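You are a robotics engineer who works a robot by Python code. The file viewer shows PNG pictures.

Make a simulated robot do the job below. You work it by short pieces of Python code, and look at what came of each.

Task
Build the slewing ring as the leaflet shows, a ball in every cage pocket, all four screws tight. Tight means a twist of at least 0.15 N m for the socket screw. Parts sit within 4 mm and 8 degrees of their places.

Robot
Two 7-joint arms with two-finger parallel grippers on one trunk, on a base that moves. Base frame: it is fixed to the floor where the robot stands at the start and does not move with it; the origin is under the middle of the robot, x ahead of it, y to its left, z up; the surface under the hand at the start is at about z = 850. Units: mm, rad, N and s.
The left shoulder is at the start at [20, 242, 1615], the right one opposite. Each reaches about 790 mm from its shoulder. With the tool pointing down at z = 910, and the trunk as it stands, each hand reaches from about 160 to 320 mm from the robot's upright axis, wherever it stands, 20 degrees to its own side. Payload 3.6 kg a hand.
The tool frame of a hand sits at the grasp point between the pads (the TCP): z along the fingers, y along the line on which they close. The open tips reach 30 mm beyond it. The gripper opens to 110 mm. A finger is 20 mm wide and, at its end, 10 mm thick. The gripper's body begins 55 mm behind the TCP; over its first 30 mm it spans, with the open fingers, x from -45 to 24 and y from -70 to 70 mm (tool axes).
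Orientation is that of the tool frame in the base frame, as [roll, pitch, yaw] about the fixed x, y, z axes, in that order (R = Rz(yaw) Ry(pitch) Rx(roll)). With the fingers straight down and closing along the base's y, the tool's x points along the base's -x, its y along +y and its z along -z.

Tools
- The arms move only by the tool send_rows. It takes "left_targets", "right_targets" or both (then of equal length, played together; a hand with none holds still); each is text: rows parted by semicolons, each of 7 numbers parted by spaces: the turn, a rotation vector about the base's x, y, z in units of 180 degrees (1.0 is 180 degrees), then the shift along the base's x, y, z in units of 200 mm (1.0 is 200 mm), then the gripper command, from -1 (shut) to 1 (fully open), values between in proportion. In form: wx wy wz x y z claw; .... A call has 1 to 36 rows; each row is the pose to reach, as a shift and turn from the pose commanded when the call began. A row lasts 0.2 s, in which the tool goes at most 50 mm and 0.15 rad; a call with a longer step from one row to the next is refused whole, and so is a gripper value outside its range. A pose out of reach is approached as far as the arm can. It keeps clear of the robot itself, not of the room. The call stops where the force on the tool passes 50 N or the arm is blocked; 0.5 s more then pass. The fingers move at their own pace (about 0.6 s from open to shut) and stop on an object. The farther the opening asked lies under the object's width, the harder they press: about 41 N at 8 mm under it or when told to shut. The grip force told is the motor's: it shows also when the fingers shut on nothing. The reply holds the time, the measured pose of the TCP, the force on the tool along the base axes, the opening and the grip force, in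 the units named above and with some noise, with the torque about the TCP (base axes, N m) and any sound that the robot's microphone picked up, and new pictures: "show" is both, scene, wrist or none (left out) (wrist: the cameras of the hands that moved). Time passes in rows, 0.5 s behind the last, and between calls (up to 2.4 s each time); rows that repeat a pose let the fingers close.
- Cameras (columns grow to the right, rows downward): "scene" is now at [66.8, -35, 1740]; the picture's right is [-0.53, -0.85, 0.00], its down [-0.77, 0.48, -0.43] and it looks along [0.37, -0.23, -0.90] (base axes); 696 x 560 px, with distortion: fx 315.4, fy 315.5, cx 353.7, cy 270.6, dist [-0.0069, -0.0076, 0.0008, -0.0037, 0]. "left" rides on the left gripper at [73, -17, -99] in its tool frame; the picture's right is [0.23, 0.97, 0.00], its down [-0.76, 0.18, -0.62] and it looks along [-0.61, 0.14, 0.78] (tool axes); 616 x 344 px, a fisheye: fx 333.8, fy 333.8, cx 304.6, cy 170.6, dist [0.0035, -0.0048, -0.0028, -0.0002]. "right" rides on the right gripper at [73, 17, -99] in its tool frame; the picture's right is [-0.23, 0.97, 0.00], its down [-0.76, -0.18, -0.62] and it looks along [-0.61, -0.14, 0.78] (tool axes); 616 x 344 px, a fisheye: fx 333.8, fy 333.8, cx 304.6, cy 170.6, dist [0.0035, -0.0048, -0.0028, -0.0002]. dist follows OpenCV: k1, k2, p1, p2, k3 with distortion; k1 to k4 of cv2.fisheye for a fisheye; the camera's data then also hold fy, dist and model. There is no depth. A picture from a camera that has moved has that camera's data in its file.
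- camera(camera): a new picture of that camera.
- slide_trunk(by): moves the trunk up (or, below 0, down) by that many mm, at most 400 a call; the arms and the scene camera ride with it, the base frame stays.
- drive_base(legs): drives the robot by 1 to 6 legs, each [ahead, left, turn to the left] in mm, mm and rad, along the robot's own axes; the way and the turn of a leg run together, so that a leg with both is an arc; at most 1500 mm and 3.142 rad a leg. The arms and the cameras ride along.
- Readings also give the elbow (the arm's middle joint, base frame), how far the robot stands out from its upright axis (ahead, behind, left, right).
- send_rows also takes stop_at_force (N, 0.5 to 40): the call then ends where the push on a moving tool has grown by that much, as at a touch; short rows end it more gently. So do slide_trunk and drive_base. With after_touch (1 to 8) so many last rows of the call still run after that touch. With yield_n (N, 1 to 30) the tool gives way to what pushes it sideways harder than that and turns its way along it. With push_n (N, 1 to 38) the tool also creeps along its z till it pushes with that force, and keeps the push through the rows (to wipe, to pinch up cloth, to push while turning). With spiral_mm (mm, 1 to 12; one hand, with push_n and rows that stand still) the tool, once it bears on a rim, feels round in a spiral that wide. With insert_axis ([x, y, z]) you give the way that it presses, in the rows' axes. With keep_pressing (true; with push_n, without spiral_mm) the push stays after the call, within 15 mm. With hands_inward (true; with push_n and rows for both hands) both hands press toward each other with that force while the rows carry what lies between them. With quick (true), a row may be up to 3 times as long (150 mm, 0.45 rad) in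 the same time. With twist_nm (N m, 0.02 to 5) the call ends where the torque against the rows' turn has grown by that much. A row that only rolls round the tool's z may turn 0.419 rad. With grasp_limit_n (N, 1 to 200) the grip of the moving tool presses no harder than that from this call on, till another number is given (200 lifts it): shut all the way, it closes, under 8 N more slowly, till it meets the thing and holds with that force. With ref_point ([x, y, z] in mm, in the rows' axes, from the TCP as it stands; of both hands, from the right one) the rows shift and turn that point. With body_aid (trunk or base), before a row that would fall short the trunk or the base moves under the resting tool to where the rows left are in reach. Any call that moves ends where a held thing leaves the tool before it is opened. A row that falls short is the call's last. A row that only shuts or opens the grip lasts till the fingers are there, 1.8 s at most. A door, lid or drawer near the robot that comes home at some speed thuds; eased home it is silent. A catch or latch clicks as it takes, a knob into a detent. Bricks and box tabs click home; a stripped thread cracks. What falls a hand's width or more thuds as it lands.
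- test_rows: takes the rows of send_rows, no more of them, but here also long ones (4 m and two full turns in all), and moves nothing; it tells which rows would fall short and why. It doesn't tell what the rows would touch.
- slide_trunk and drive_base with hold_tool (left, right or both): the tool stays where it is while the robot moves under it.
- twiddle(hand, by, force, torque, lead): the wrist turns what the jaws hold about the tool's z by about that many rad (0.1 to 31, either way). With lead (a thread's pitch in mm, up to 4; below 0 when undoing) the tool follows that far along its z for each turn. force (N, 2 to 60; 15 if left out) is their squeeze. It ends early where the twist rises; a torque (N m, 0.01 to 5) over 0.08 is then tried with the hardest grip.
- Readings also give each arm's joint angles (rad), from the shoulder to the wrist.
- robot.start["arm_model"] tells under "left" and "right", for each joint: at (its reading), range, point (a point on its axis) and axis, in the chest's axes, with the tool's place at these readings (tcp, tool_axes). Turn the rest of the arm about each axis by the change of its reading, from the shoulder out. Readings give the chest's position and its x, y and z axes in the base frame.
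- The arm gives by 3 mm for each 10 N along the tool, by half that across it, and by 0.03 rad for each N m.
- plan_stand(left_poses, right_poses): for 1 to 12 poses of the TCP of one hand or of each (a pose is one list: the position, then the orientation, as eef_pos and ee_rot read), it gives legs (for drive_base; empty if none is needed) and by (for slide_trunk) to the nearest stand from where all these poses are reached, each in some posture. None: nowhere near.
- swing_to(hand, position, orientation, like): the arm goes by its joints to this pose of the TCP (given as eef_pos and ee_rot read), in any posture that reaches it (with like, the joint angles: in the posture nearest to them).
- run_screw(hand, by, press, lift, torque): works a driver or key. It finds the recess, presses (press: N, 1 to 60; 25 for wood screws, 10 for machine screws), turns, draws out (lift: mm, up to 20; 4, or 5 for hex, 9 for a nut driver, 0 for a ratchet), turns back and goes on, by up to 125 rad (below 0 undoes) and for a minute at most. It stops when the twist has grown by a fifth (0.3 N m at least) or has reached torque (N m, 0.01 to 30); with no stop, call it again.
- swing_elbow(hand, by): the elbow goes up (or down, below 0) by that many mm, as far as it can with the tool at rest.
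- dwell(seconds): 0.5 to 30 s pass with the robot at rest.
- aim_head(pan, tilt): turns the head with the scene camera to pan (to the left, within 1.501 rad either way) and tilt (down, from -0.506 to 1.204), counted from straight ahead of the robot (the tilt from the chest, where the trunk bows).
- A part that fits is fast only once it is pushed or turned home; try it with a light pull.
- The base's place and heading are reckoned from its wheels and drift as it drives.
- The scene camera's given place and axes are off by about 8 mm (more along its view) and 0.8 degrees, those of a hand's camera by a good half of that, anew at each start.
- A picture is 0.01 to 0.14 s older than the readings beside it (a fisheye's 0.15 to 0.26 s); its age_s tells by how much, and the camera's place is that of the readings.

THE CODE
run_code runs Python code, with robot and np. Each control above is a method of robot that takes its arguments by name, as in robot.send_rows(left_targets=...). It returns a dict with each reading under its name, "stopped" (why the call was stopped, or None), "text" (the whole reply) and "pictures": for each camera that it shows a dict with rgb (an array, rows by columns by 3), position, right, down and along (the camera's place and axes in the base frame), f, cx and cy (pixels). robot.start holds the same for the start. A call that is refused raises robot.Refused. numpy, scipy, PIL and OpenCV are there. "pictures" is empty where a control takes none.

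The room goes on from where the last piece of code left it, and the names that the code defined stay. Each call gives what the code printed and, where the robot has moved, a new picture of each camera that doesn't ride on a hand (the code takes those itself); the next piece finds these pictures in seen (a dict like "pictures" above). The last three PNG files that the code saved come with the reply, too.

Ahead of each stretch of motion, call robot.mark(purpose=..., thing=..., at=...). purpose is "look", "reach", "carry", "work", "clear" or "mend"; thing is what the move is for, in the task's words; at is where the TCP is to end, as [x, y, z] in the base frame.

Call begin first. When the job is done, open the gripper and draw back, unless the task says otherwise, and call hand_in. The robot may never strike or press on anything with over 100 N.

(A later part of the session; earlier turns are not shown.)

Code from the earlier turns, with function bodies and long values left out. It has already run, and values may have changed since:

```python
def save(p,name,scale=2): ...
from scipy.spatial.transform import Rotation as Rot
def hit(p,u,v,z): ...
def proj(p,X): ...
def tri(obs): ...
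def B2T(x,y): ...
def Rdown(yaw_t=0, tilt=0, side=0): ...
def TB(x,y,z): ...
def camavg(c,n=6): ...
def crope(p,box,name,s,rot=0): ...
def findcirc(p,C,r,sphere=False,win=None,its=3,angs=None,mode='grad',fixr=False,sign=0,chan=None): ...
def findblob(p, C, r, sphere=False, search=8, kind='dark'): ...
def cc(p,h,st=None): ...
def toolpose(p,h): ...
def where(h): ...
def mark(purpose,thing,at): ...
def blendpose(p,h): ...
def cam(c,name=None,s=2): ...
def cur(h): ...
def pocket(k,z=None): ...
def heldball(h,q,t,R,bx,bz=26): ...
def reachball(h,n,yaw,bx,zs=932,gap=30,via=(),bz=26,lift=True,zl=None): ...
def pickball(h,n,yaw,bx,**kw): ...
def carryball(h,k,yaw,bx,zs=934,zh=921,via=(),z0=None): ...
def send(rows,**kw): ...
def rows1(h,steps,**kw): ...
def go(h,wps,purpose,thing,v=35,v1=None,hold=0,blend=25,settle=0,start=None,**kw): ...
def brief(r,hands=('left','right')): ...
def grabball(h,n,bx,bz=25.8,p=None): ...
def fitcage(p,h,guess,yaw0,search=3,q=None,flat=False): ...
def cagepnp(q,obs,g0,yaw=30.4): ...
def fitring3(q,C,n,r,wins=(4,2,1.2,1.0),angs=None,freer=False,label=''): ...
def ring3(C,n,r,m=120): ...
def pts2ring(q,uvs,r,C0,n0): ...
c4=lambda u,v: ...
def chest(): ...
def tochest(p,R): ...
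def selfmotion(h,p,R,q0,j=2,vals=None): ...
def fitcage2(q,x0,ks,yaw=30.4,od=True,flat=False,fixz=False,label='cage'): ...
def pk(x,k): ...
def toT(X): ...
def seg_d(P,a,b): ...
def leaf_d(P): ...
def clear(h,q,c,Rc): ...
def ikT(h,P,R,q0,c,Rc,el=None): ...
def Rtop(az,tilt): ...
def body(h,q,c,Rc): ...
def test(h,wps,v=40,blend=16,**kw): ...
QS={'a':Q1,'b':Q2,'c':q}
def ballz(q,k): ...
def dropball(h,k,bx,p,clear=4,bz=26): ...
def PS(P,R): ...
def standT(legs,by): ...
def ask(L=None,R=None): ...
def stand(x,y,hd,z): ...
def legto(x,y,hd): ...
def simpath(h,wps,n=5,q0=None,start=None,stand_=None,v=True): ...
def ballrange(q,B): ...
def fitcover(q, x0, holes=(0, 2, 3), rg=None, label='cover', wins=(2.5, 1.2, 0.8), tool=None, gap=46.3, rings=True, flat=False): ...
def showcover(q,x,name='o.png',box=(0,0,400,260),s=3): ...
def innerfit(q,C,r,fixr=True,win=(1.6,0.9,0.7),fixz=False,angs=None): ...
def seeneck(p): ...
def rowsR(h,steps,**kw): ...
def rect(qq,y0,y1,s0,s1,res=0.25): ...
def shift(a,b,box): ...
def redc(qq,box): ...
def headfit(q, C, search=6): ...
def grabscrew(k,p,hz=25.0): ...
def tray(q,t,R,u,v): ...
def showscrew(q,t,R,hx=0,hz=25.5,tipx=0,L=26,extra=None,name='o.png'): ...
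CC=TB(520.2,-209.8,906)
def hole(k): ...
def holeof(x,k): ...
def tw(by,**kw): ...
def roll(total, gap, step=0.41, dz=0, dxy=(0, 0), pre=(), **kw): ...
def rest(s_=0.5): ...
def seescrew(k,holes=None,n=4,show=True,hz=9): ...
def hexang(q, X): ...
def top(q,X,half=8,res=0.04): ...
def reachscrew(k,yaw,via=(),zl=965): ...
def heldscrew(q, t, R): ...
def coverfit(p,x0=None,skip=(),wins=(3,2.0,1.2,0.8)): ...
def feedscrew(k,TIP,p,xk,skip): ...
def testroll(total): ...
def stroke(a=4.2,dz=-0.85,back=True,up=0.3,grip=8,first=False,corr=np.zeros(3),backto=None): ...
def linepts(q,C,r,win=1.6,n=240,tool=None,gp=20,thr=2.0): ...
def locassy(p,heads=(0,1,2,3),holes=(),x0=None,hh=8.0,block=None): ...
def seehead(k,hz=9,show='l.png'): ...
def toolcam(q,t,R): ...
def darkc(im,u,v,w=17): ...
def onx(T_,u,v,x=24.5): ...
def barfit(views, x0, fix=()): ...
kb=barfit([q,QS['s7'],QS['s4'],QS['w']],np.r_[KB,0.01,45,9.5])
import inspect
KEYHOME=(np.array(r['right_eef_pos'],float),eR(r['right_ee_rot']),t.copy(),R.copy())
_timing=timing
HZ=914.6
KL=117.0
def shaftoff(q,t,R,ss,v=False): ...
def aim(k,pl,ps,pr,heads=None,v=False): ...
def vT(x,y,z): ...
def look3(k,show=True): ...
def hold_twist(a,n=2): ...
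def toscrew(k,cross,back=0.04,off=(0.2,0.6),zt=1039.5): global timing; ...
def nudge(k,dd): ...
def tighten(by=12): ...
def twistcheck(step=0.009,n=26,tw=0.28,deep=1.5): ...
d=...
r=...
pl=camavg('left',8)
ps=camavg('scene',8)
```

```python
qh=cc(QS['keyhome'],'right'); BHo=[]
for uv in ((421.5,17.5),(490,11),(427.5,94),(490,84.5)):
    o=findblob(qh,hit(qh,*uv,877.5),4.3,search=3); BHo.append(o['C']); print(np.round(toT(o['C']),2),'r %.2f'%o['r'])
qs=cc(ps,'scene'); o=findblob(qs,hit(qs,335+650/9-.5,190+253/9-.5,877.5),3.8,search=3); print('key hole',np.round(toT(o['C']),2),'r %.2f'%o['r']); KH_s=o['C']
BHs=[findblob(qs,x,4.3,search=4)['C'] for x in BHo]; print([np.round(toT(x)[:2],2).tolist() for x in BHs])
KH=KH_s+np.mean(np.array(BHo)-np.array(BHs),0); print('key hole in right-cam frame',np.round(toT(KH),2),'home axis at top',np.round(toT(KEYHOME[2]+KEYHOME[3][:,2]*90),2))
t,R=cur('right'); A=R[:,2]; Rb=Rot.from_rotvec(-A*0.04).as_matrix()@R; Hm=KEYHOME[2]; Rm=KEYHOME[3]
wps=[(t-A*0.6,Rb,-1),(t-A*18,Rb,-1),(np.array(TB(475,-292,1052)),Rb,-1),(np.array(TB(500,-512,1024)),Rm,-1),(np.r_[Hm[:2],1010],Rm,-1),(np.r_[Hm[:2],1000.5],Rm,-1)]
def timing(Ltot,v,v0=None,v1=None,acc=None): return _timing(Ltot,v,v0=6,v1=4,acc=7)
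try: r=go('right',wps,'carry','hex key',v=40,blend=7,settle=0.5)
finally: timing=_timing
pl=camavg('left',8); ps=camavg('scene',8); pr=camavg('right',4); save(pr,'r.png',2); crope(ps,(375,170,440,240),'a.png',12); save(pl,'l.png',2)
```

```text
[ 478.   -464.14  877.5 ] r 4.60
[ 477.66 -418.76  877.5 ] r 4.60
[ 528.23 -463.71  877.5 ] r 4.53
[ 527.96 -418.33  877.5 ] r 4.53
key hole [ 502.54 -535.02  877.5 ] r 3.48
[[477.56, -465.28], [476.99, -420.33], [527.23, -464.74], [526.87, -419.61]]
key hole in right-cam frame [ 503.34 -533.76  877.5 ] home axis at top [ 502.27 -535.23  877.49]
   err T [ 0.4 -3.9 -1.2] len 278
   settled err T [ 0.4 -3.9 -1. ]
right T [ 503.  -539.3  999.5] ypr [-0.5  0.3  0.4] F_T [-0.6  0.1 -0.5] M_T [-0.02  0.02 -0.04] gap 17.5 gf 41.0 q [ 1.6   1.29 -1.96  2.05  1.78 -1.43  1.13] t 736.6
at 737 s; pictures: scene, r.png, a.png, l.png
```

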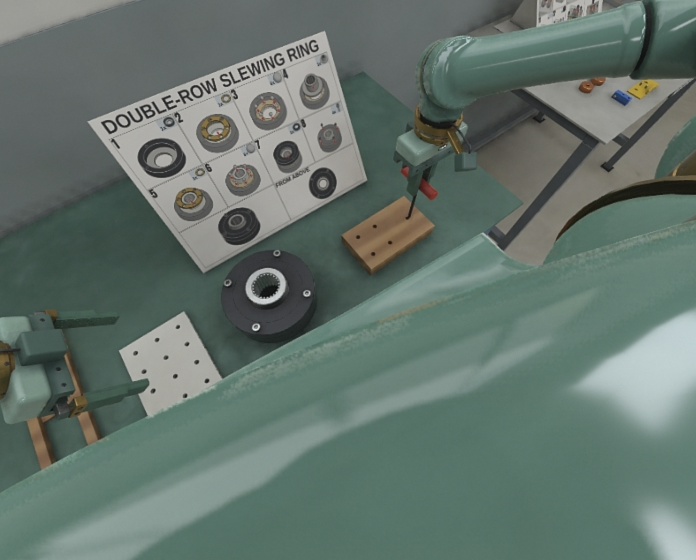

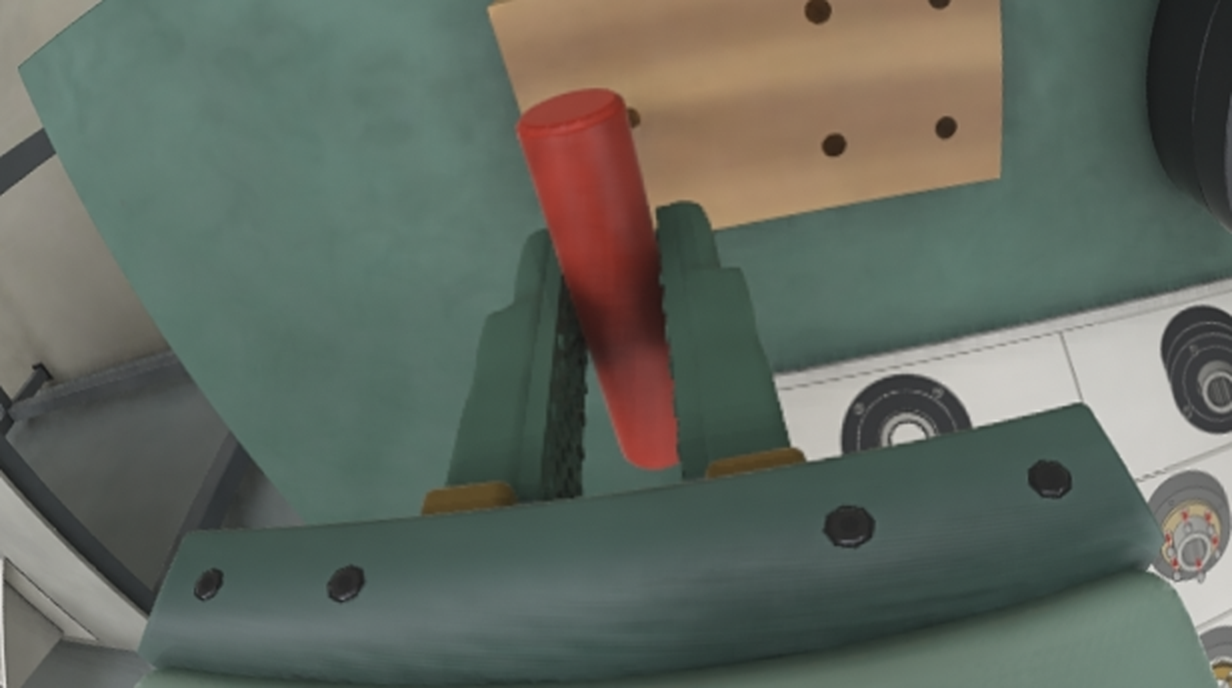

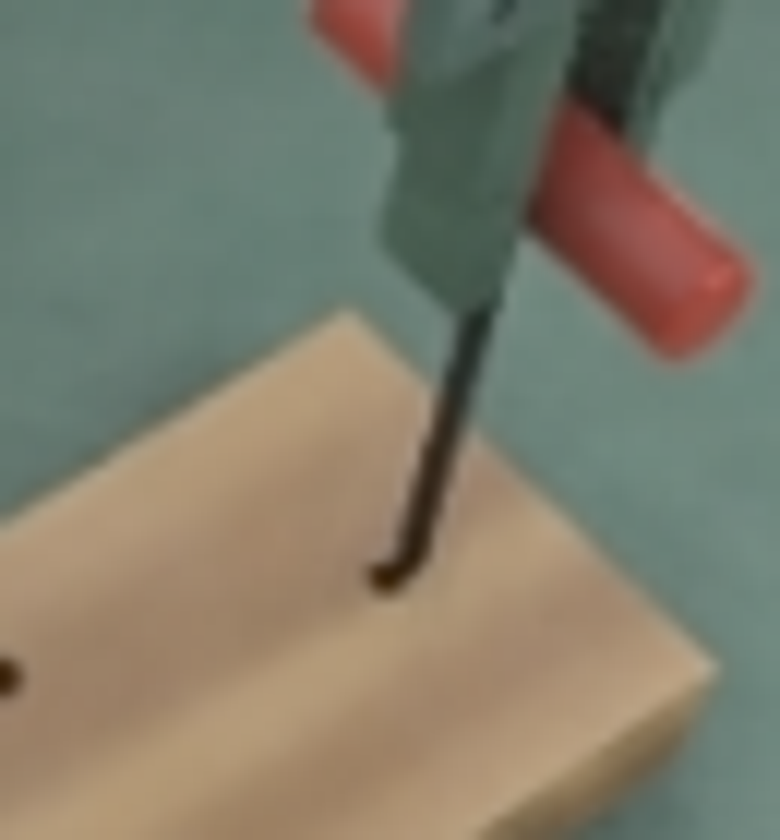

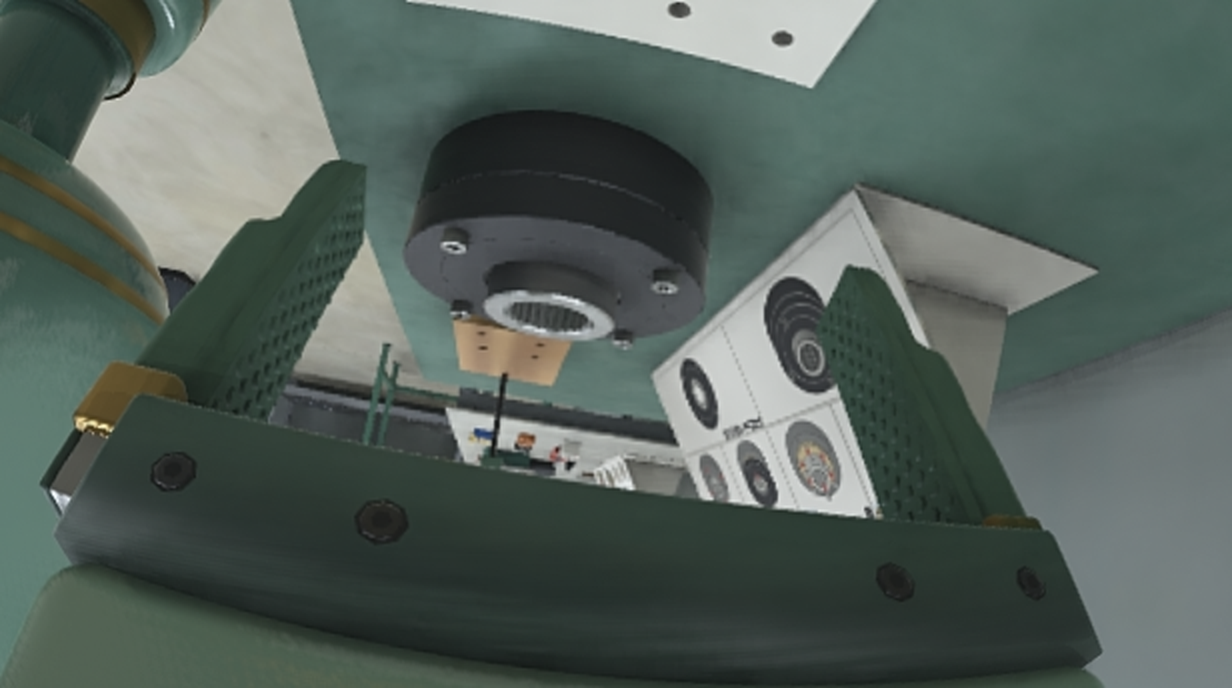

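```python
def darkc(q,X,rad=3):
    u,v=proj(q,X)[0]; iu,iv=int(round(u)),int(round(v)); g=q['rgb'][iv-rad:iv+rad+1,iu-rad-1:iu+rad+2,0].astype(float); w=np.clip(np.median(g)-g-8,0,None)
    yy,xx=np.mgrid[iv-rad:iv+rad+1,iu-rad-1:iu+rad+2]; return np.array([(w*xx).sum(),(w*yy).sum()])/w.sum()
def blockaim(pl,ps,pr):
    t,R=toolpose(pr,'right'); A=R[:,2]; qr=cc(pr,'right'); offs=[]
    for x in BHo:
        uv=proj(qr,x)[0]
        if uv[1]<5: continue
        o=findblob(qr,x,4.5,search=5)
        if o and o['inl']>0.7: offs.append(o['C']-x)
    m=np.mean(offs,0); s_=(877.5-t[2])/A[2]; tip=t+A*s_+R@np.array([0,1.0,0])
    print('right: frame shift',np.round(B2T(*m[:2]),2),len(offs),'hole - tip T',np.round(B2T(*(KH+m-tip)[:2]),2),'tip over block %.1f'%(s_-KL))
    # scene
    qs=cc(ps,'scene'); m=np.mean([findblob(qs,x,4.3,search=4)['C']-x for x in BHs],0); n,o=shaftoff(qs,t,R,np.arange(66,106,1.5))
    if len(o)>3: print('scene n',np.round(B2T(*n[:2]),2),'hole-tip %.2f'%(n@(KH_s+m-t-A*s_)-np.median(o[:,1])),len(o))
    # left: against the picture with the key in its hole
    res=[]
    for p_ in (QS['pre_l'],pl):
        q_=cc(p_,'left'); hs=np.mean([hit(q_,*darkc(q_,x,2),877.5) for x in BHo],0)
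        n,o=shaftoff(q_,np.r_[KH[:2],877.5+117],Rdown(0),np.arange(60,104,1.5)); res.append(np.median(o[:,1])-n@(hs-np.mean(BHo,0)))
    print('left n',np.round(B2T(*n[:2]),2),'home shaft - shaft %.2f'%(res[0]-res[1]),np.round(res,2))
    return t,R
try: t,R=blockaim(pl,ps,pr)
except Exception as e: print('err',e)
```

```text
right: frame shift [0.08 0.27] 2 hole - tip T [0.8  2.69] tip over block 5.3
scene n [-0.81 -0.58] hole-tip -2.39 27
left n [-1.  0.] home shaft - shaft -1.16 [-0.55  0.62]
at 737 s; pictures: none, as the robot has not moved
```

```python
dd=vT(1.0,1.8,-2.5); t,R=cur('right'); mark('carry','hex key',t+dd)
r=rows1('right',[(*dd,0)]); r=rest(0.5); brief(r,['right'])
pl=camavg('left',8); ps=camavg('scene',8); pr=camavg('right',4); crope(ps,(375,170,440,240),'a.png',12)
t,R=blockaim(pl,ps,pr)
```

```text
err T [-1.4 -2.6  0.6] len 3
right T [ 502.2 -536.2  998.6] ypr [-0.5  0.3  0.4] F_T [-0.7  1.  -0.1] M_T [-0.02  0.02 -0.01] gap 17.5 gf 41.2 q [ 1.6   1.28 -1.96  2.05  1.78 -1.43  1.14] t 737.2
right T [ 504.3 -536.5  996.5] ypr [-0.5  0.3  0.4] F_T [-0.3 -0.1 -0.2] M_T [0.03 0.   0.01] gap 17.5 gf 41.1 q [ 1.6   1.28 -1.96  2.05  1.78 -1.42  1.14] t 737.7
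right: frame shift [-0.81 -0.41] 2 hole - tip T [-0.86  0.  ] tip over block 1.9
scene n [-0.81 -0.59] hole-tip -0.18 27
left n [-1.  0.] home shaft - shaft 0.15 [-0.55 -0.69]
at 738 s; pictures: scene, a.png
```

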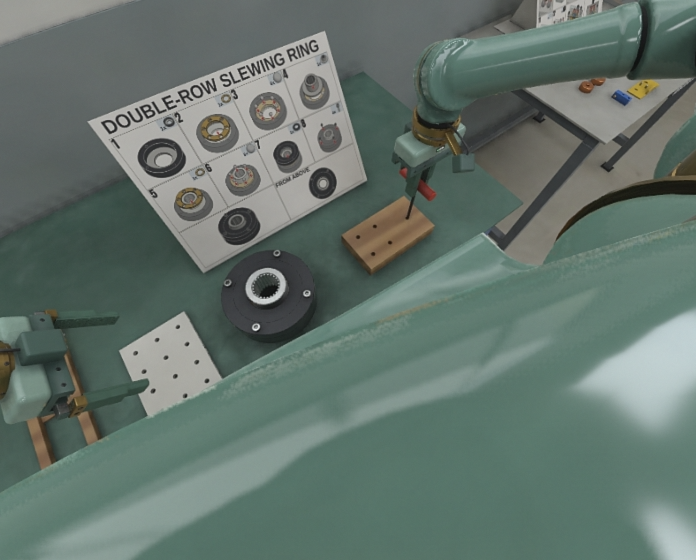

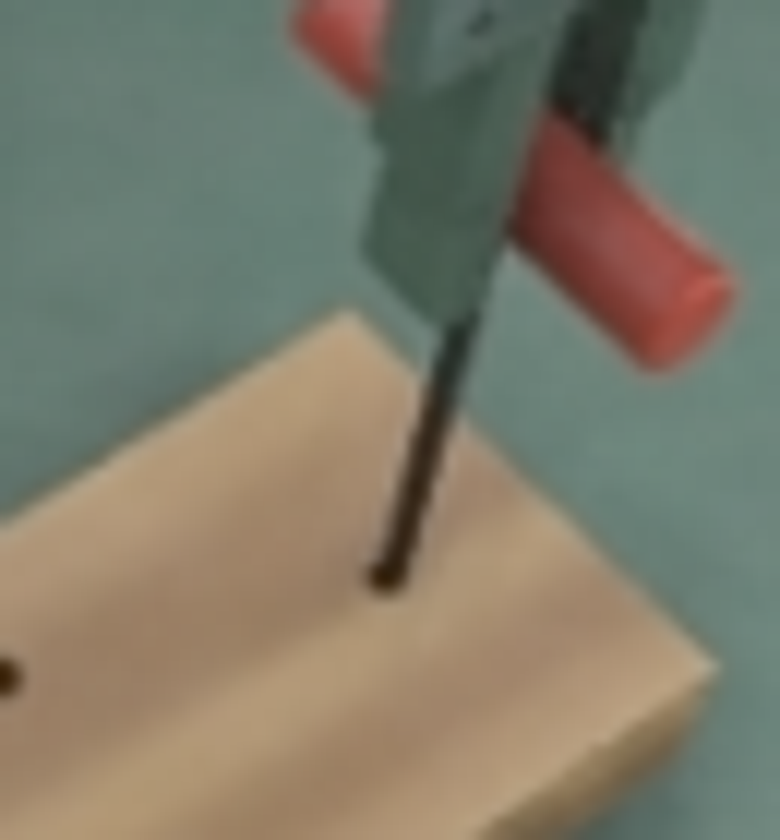

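```python
t,R=cur('right'); mark('carry','hex key',t+[0,0,-29])
r=rows1('right',[(*vT(-0.3,0,-z_),0) for z_ in (2,4,7,11,16,21,25,28,29.5)],stop_at_force=5)
ps=camavg('scene',4); crope(ps,(375,170,440,240),'a.png',12)
```

```text
err T [ 0.  -3.4  0.9] len 30
right T [ 503.3 -537.   969.4] ypr [-0.5  0.3  0.4] F_T [ 1.2 -0.6 -0.6] M_T [-0.01  0.02  0.  ] gap 17.5 gf 41.1 q [ 1.52  1.24 -1.97  2.    1.7  -1.34  1.12] t 740.0
at 740 s; pictures: scene, a.png
```

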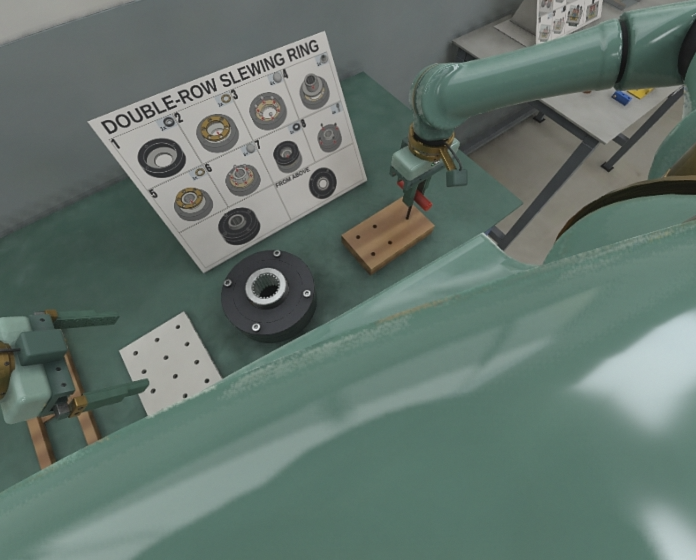

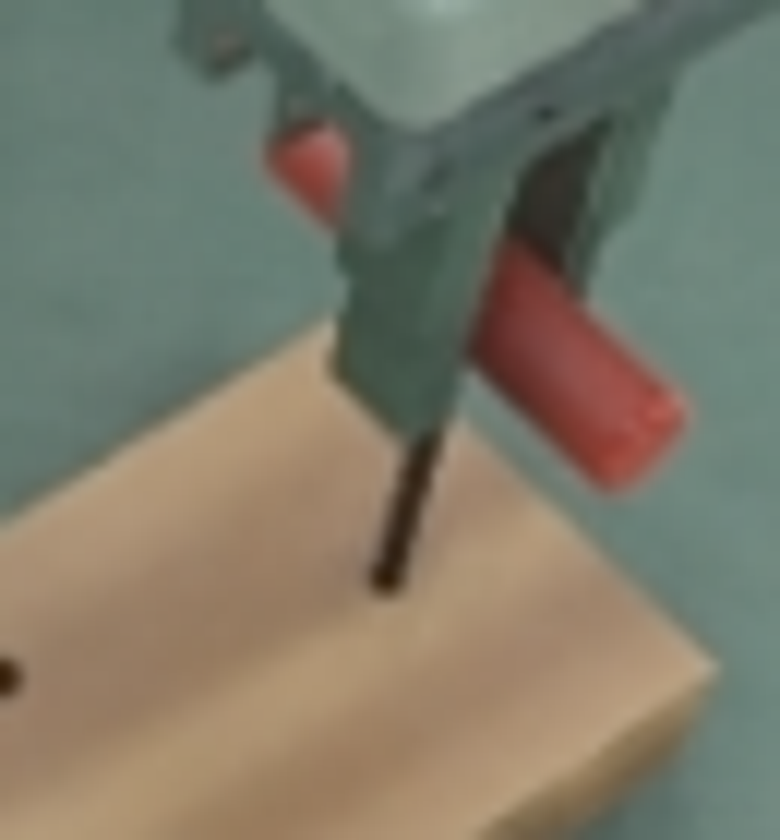

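```python
t,R=cur('right'); mark('clear','hex key',t+[0,0,115])
r=rows1('right',[(0,0,-1.2,30),(0,0,-1.2,50),(0,0,-1.2,60),(0,0,6,75),(0,0,24,90),(0,0,52,110),(0,0,82,110),(0,0,104,110),(0,0,115,110)])
r=rest(0.5); brief(r)
pl=camavg('left',8); ps=camavg('scene',8); pr=camavg('right',4); save(pr,'r.png',2); save(pl,'l.png',2); save(ps,'s.png',2)
kbf=barfit([cc(pr,'right')],kb.copy(),fix=(4,5))
```

```text
err T [-0.4 -2.6  1.5] len 115
right T [ 502.9 -536.2 1085. ] ypr [-0.6  0.4  0.4] F_T [ 0.2 -0.2 -0.9] M_T [-0.02 -0.02 -0.02] gap 109.7 gf 0.1 q [ 1.76  1.35 -1.86  2.14  2.05 -1.71  1.24] t 742.2
left T [ 520.1   15.9 1000.1] ypr [-89.9 -35.1  -0. ] F_T [ 0.4  0.6 -0.4] M_T [0.01 0.04 0.  ] gap 107.7 gf 0.0 q [ 1.59  1.18 -2.12  2.2   1.75 -0.66 -0.46] t 742.7
right T [ 503.4 -536.3 1084.8] ypr [-0.5  0.4  0.4] F_T [0.2 0.3 0.6] M_T [-0.02  0.   -0.05] gap 109.7 gf 0.0 q [ 1.76  1.35 -1.86  2.14  2.05 -1.71  1.23] t 742.7
bar T [ 508.94 -537.05  954.54] yaw 0.01 len 82.2 r 9.45 rms 0.21
at 743 s; pictures: scene, r.png, l.png, s.png
```

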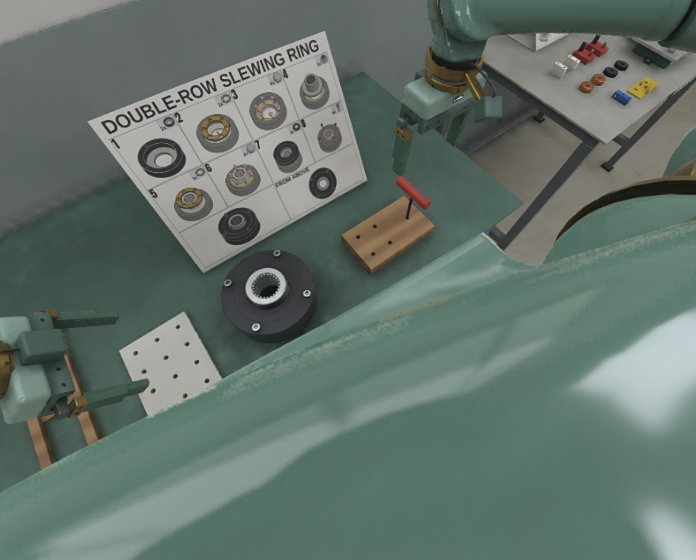

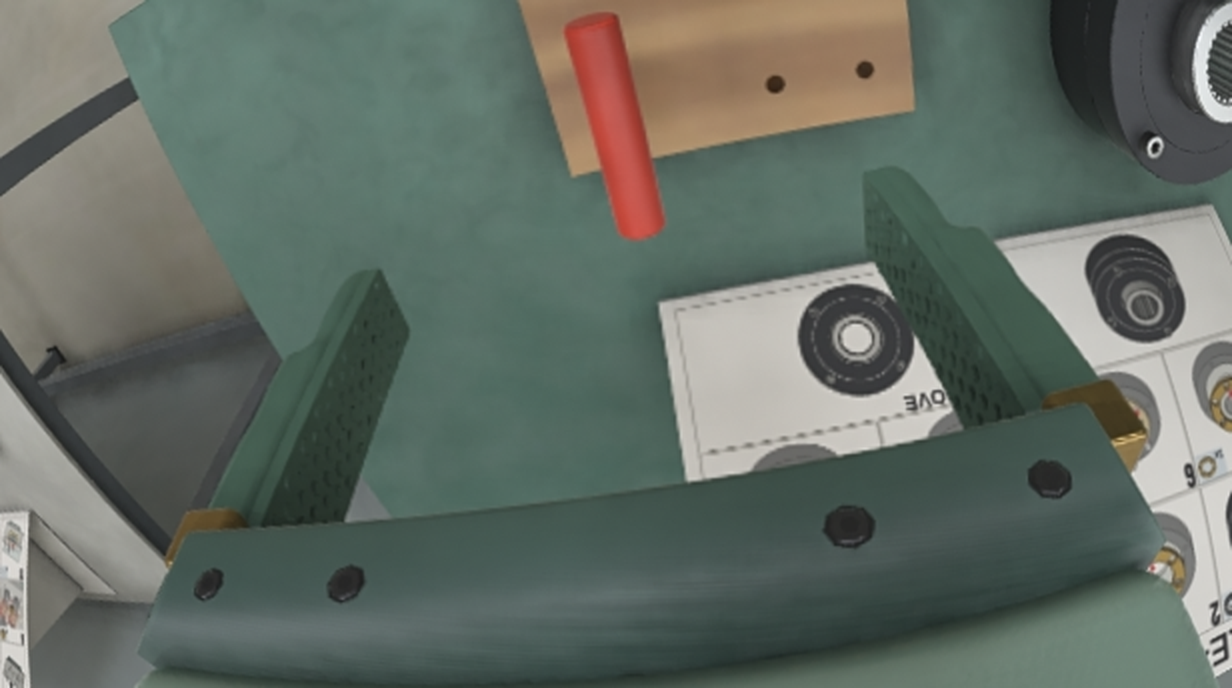

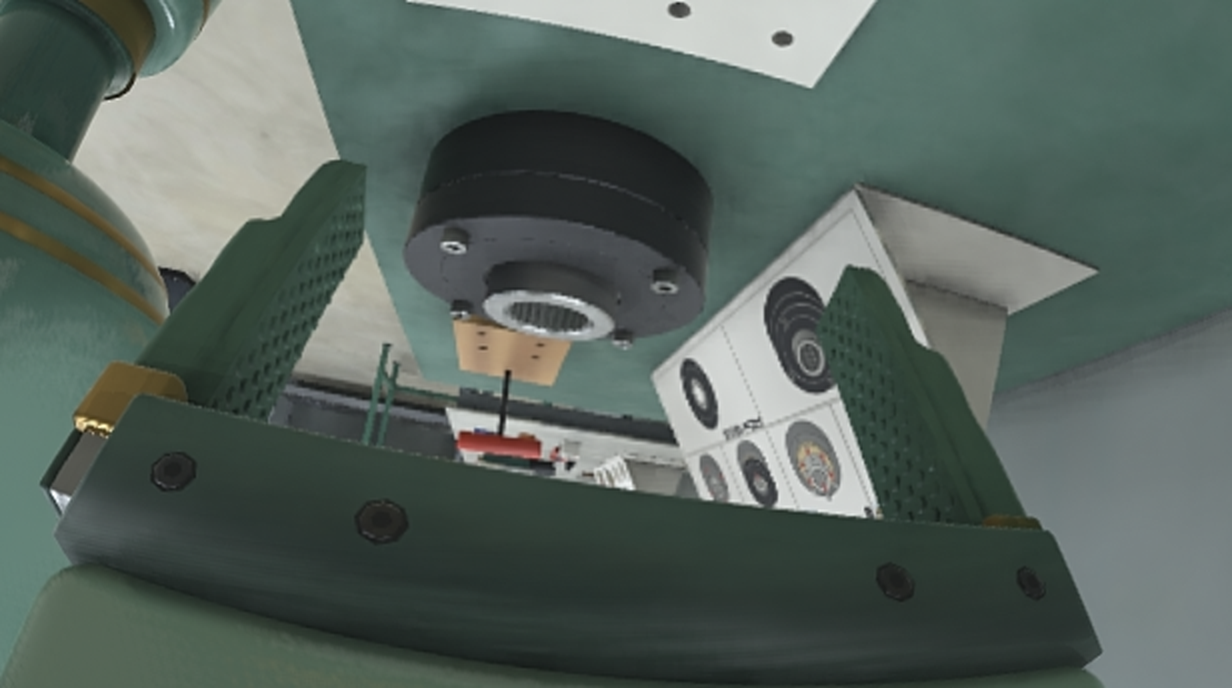

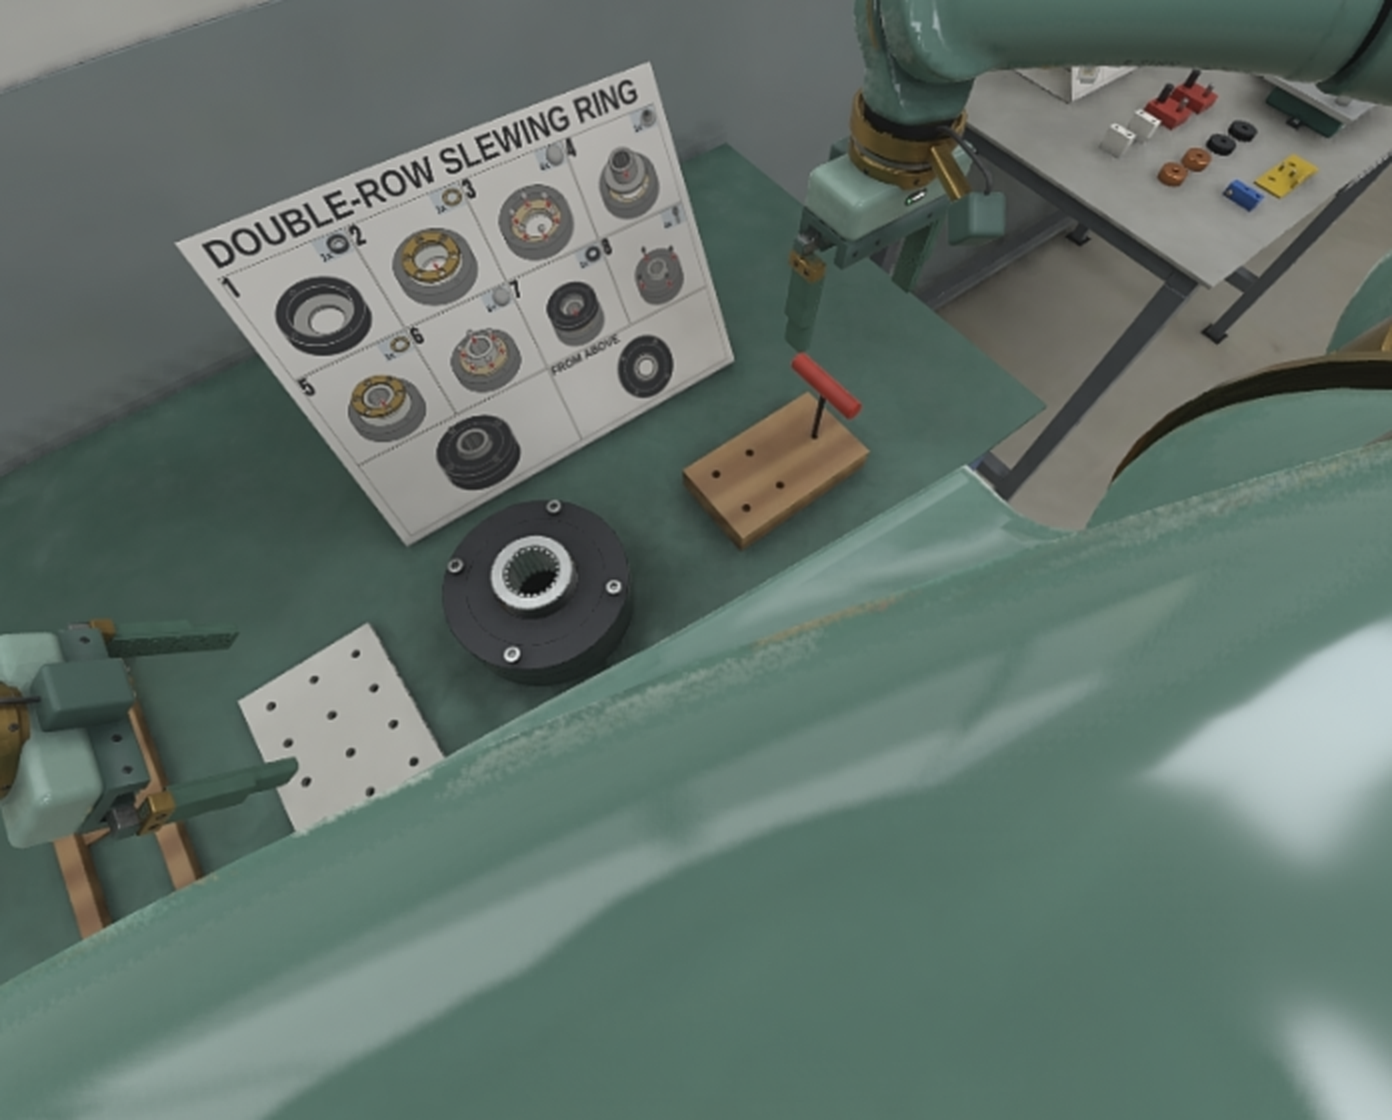

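```python
ql=cc(pl,'left'); qs=cc(ps,'scene'); qr=cc(pr,'right')
for k in range(4):
    H=np.r_[hole(k)[:2],HZ]; a=headfit(ql,H,6); b=headfit(qs,H,4)
    X,e=tri([(ql,*a['uv']),(qs,*b['uv'])]); print(k,np.round(toT(X),1),e)
o=findcirc(qs,np.r_[CC[:2],924],35,win=3,sign=-1); print('hub neck',np.round(toT(o['C']),1),'heads centre',np.round(toT(np.mean([headfit(qs,np.r_[hole(k)[:2],HZ],4)['C'] for k in range(4)],0)),1))
crope(pl,(195,45,365,180),'a.png',7,180); crope(pr,(515,0,616,100),'b.png',8)
```

```text
0 [ 569.3 -158.4  916.1] [array([-0.1, -0. ]), array([-0., -0.])]
1 [ 467.8 -159.   916. ] [array([0.1, 0.1]), array([0. , 0.1])]
2 [ 468.5 -260.4  916.4] [array([0.1, 0.1]), array([0. , 0.1])]
3 [ 569.8 -259.9  916.1] [array([0.2, 0.1]), array([0.1, 0.1])]
hub neck [ 520.1 -209.8  924. ] heads centre [ 519.8 -209.5  914.6]
at 743 s; pictures: a.png, b.png
```

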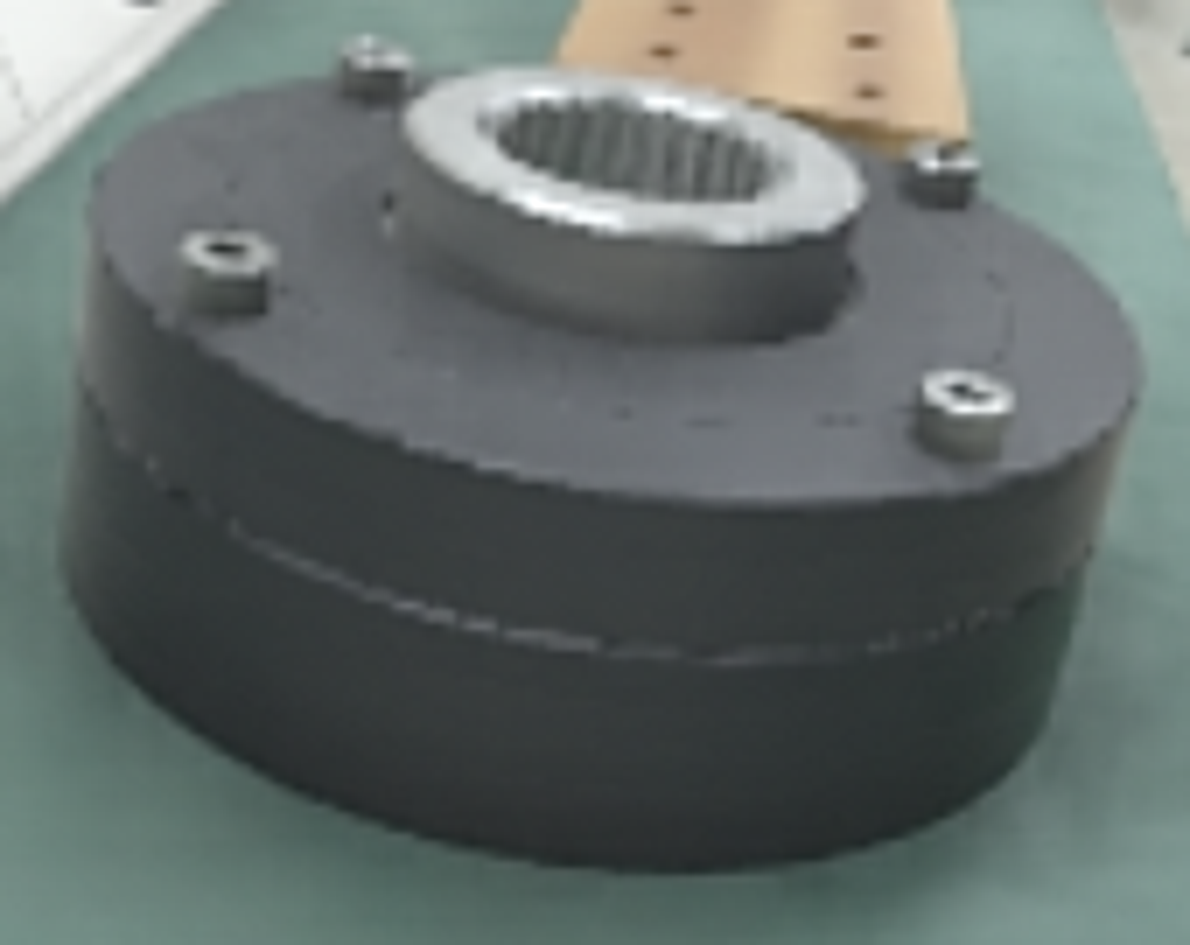

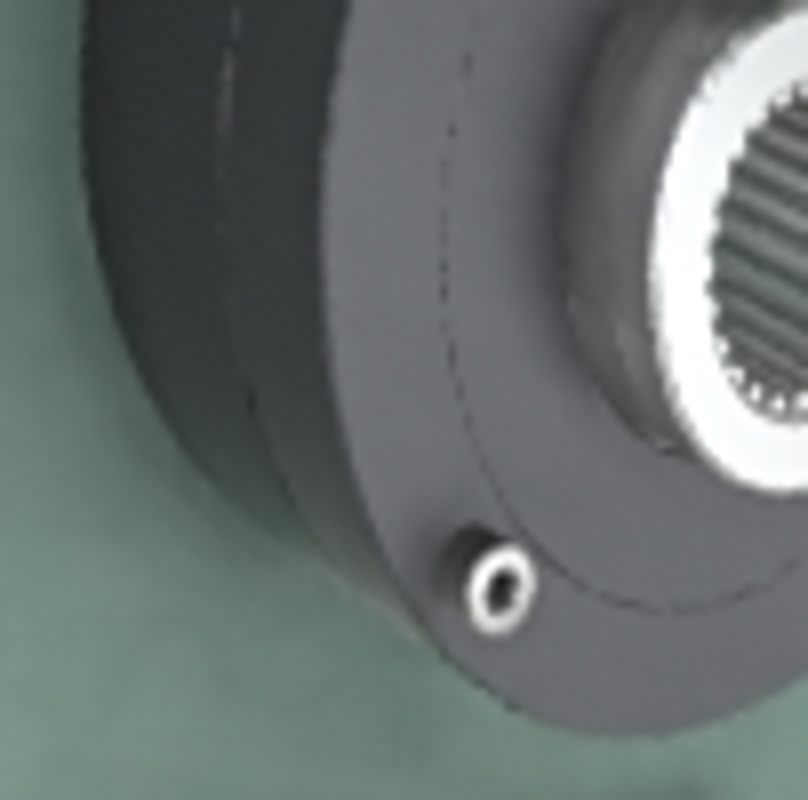

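Request:
hand_in()

```text
Handed in.
```

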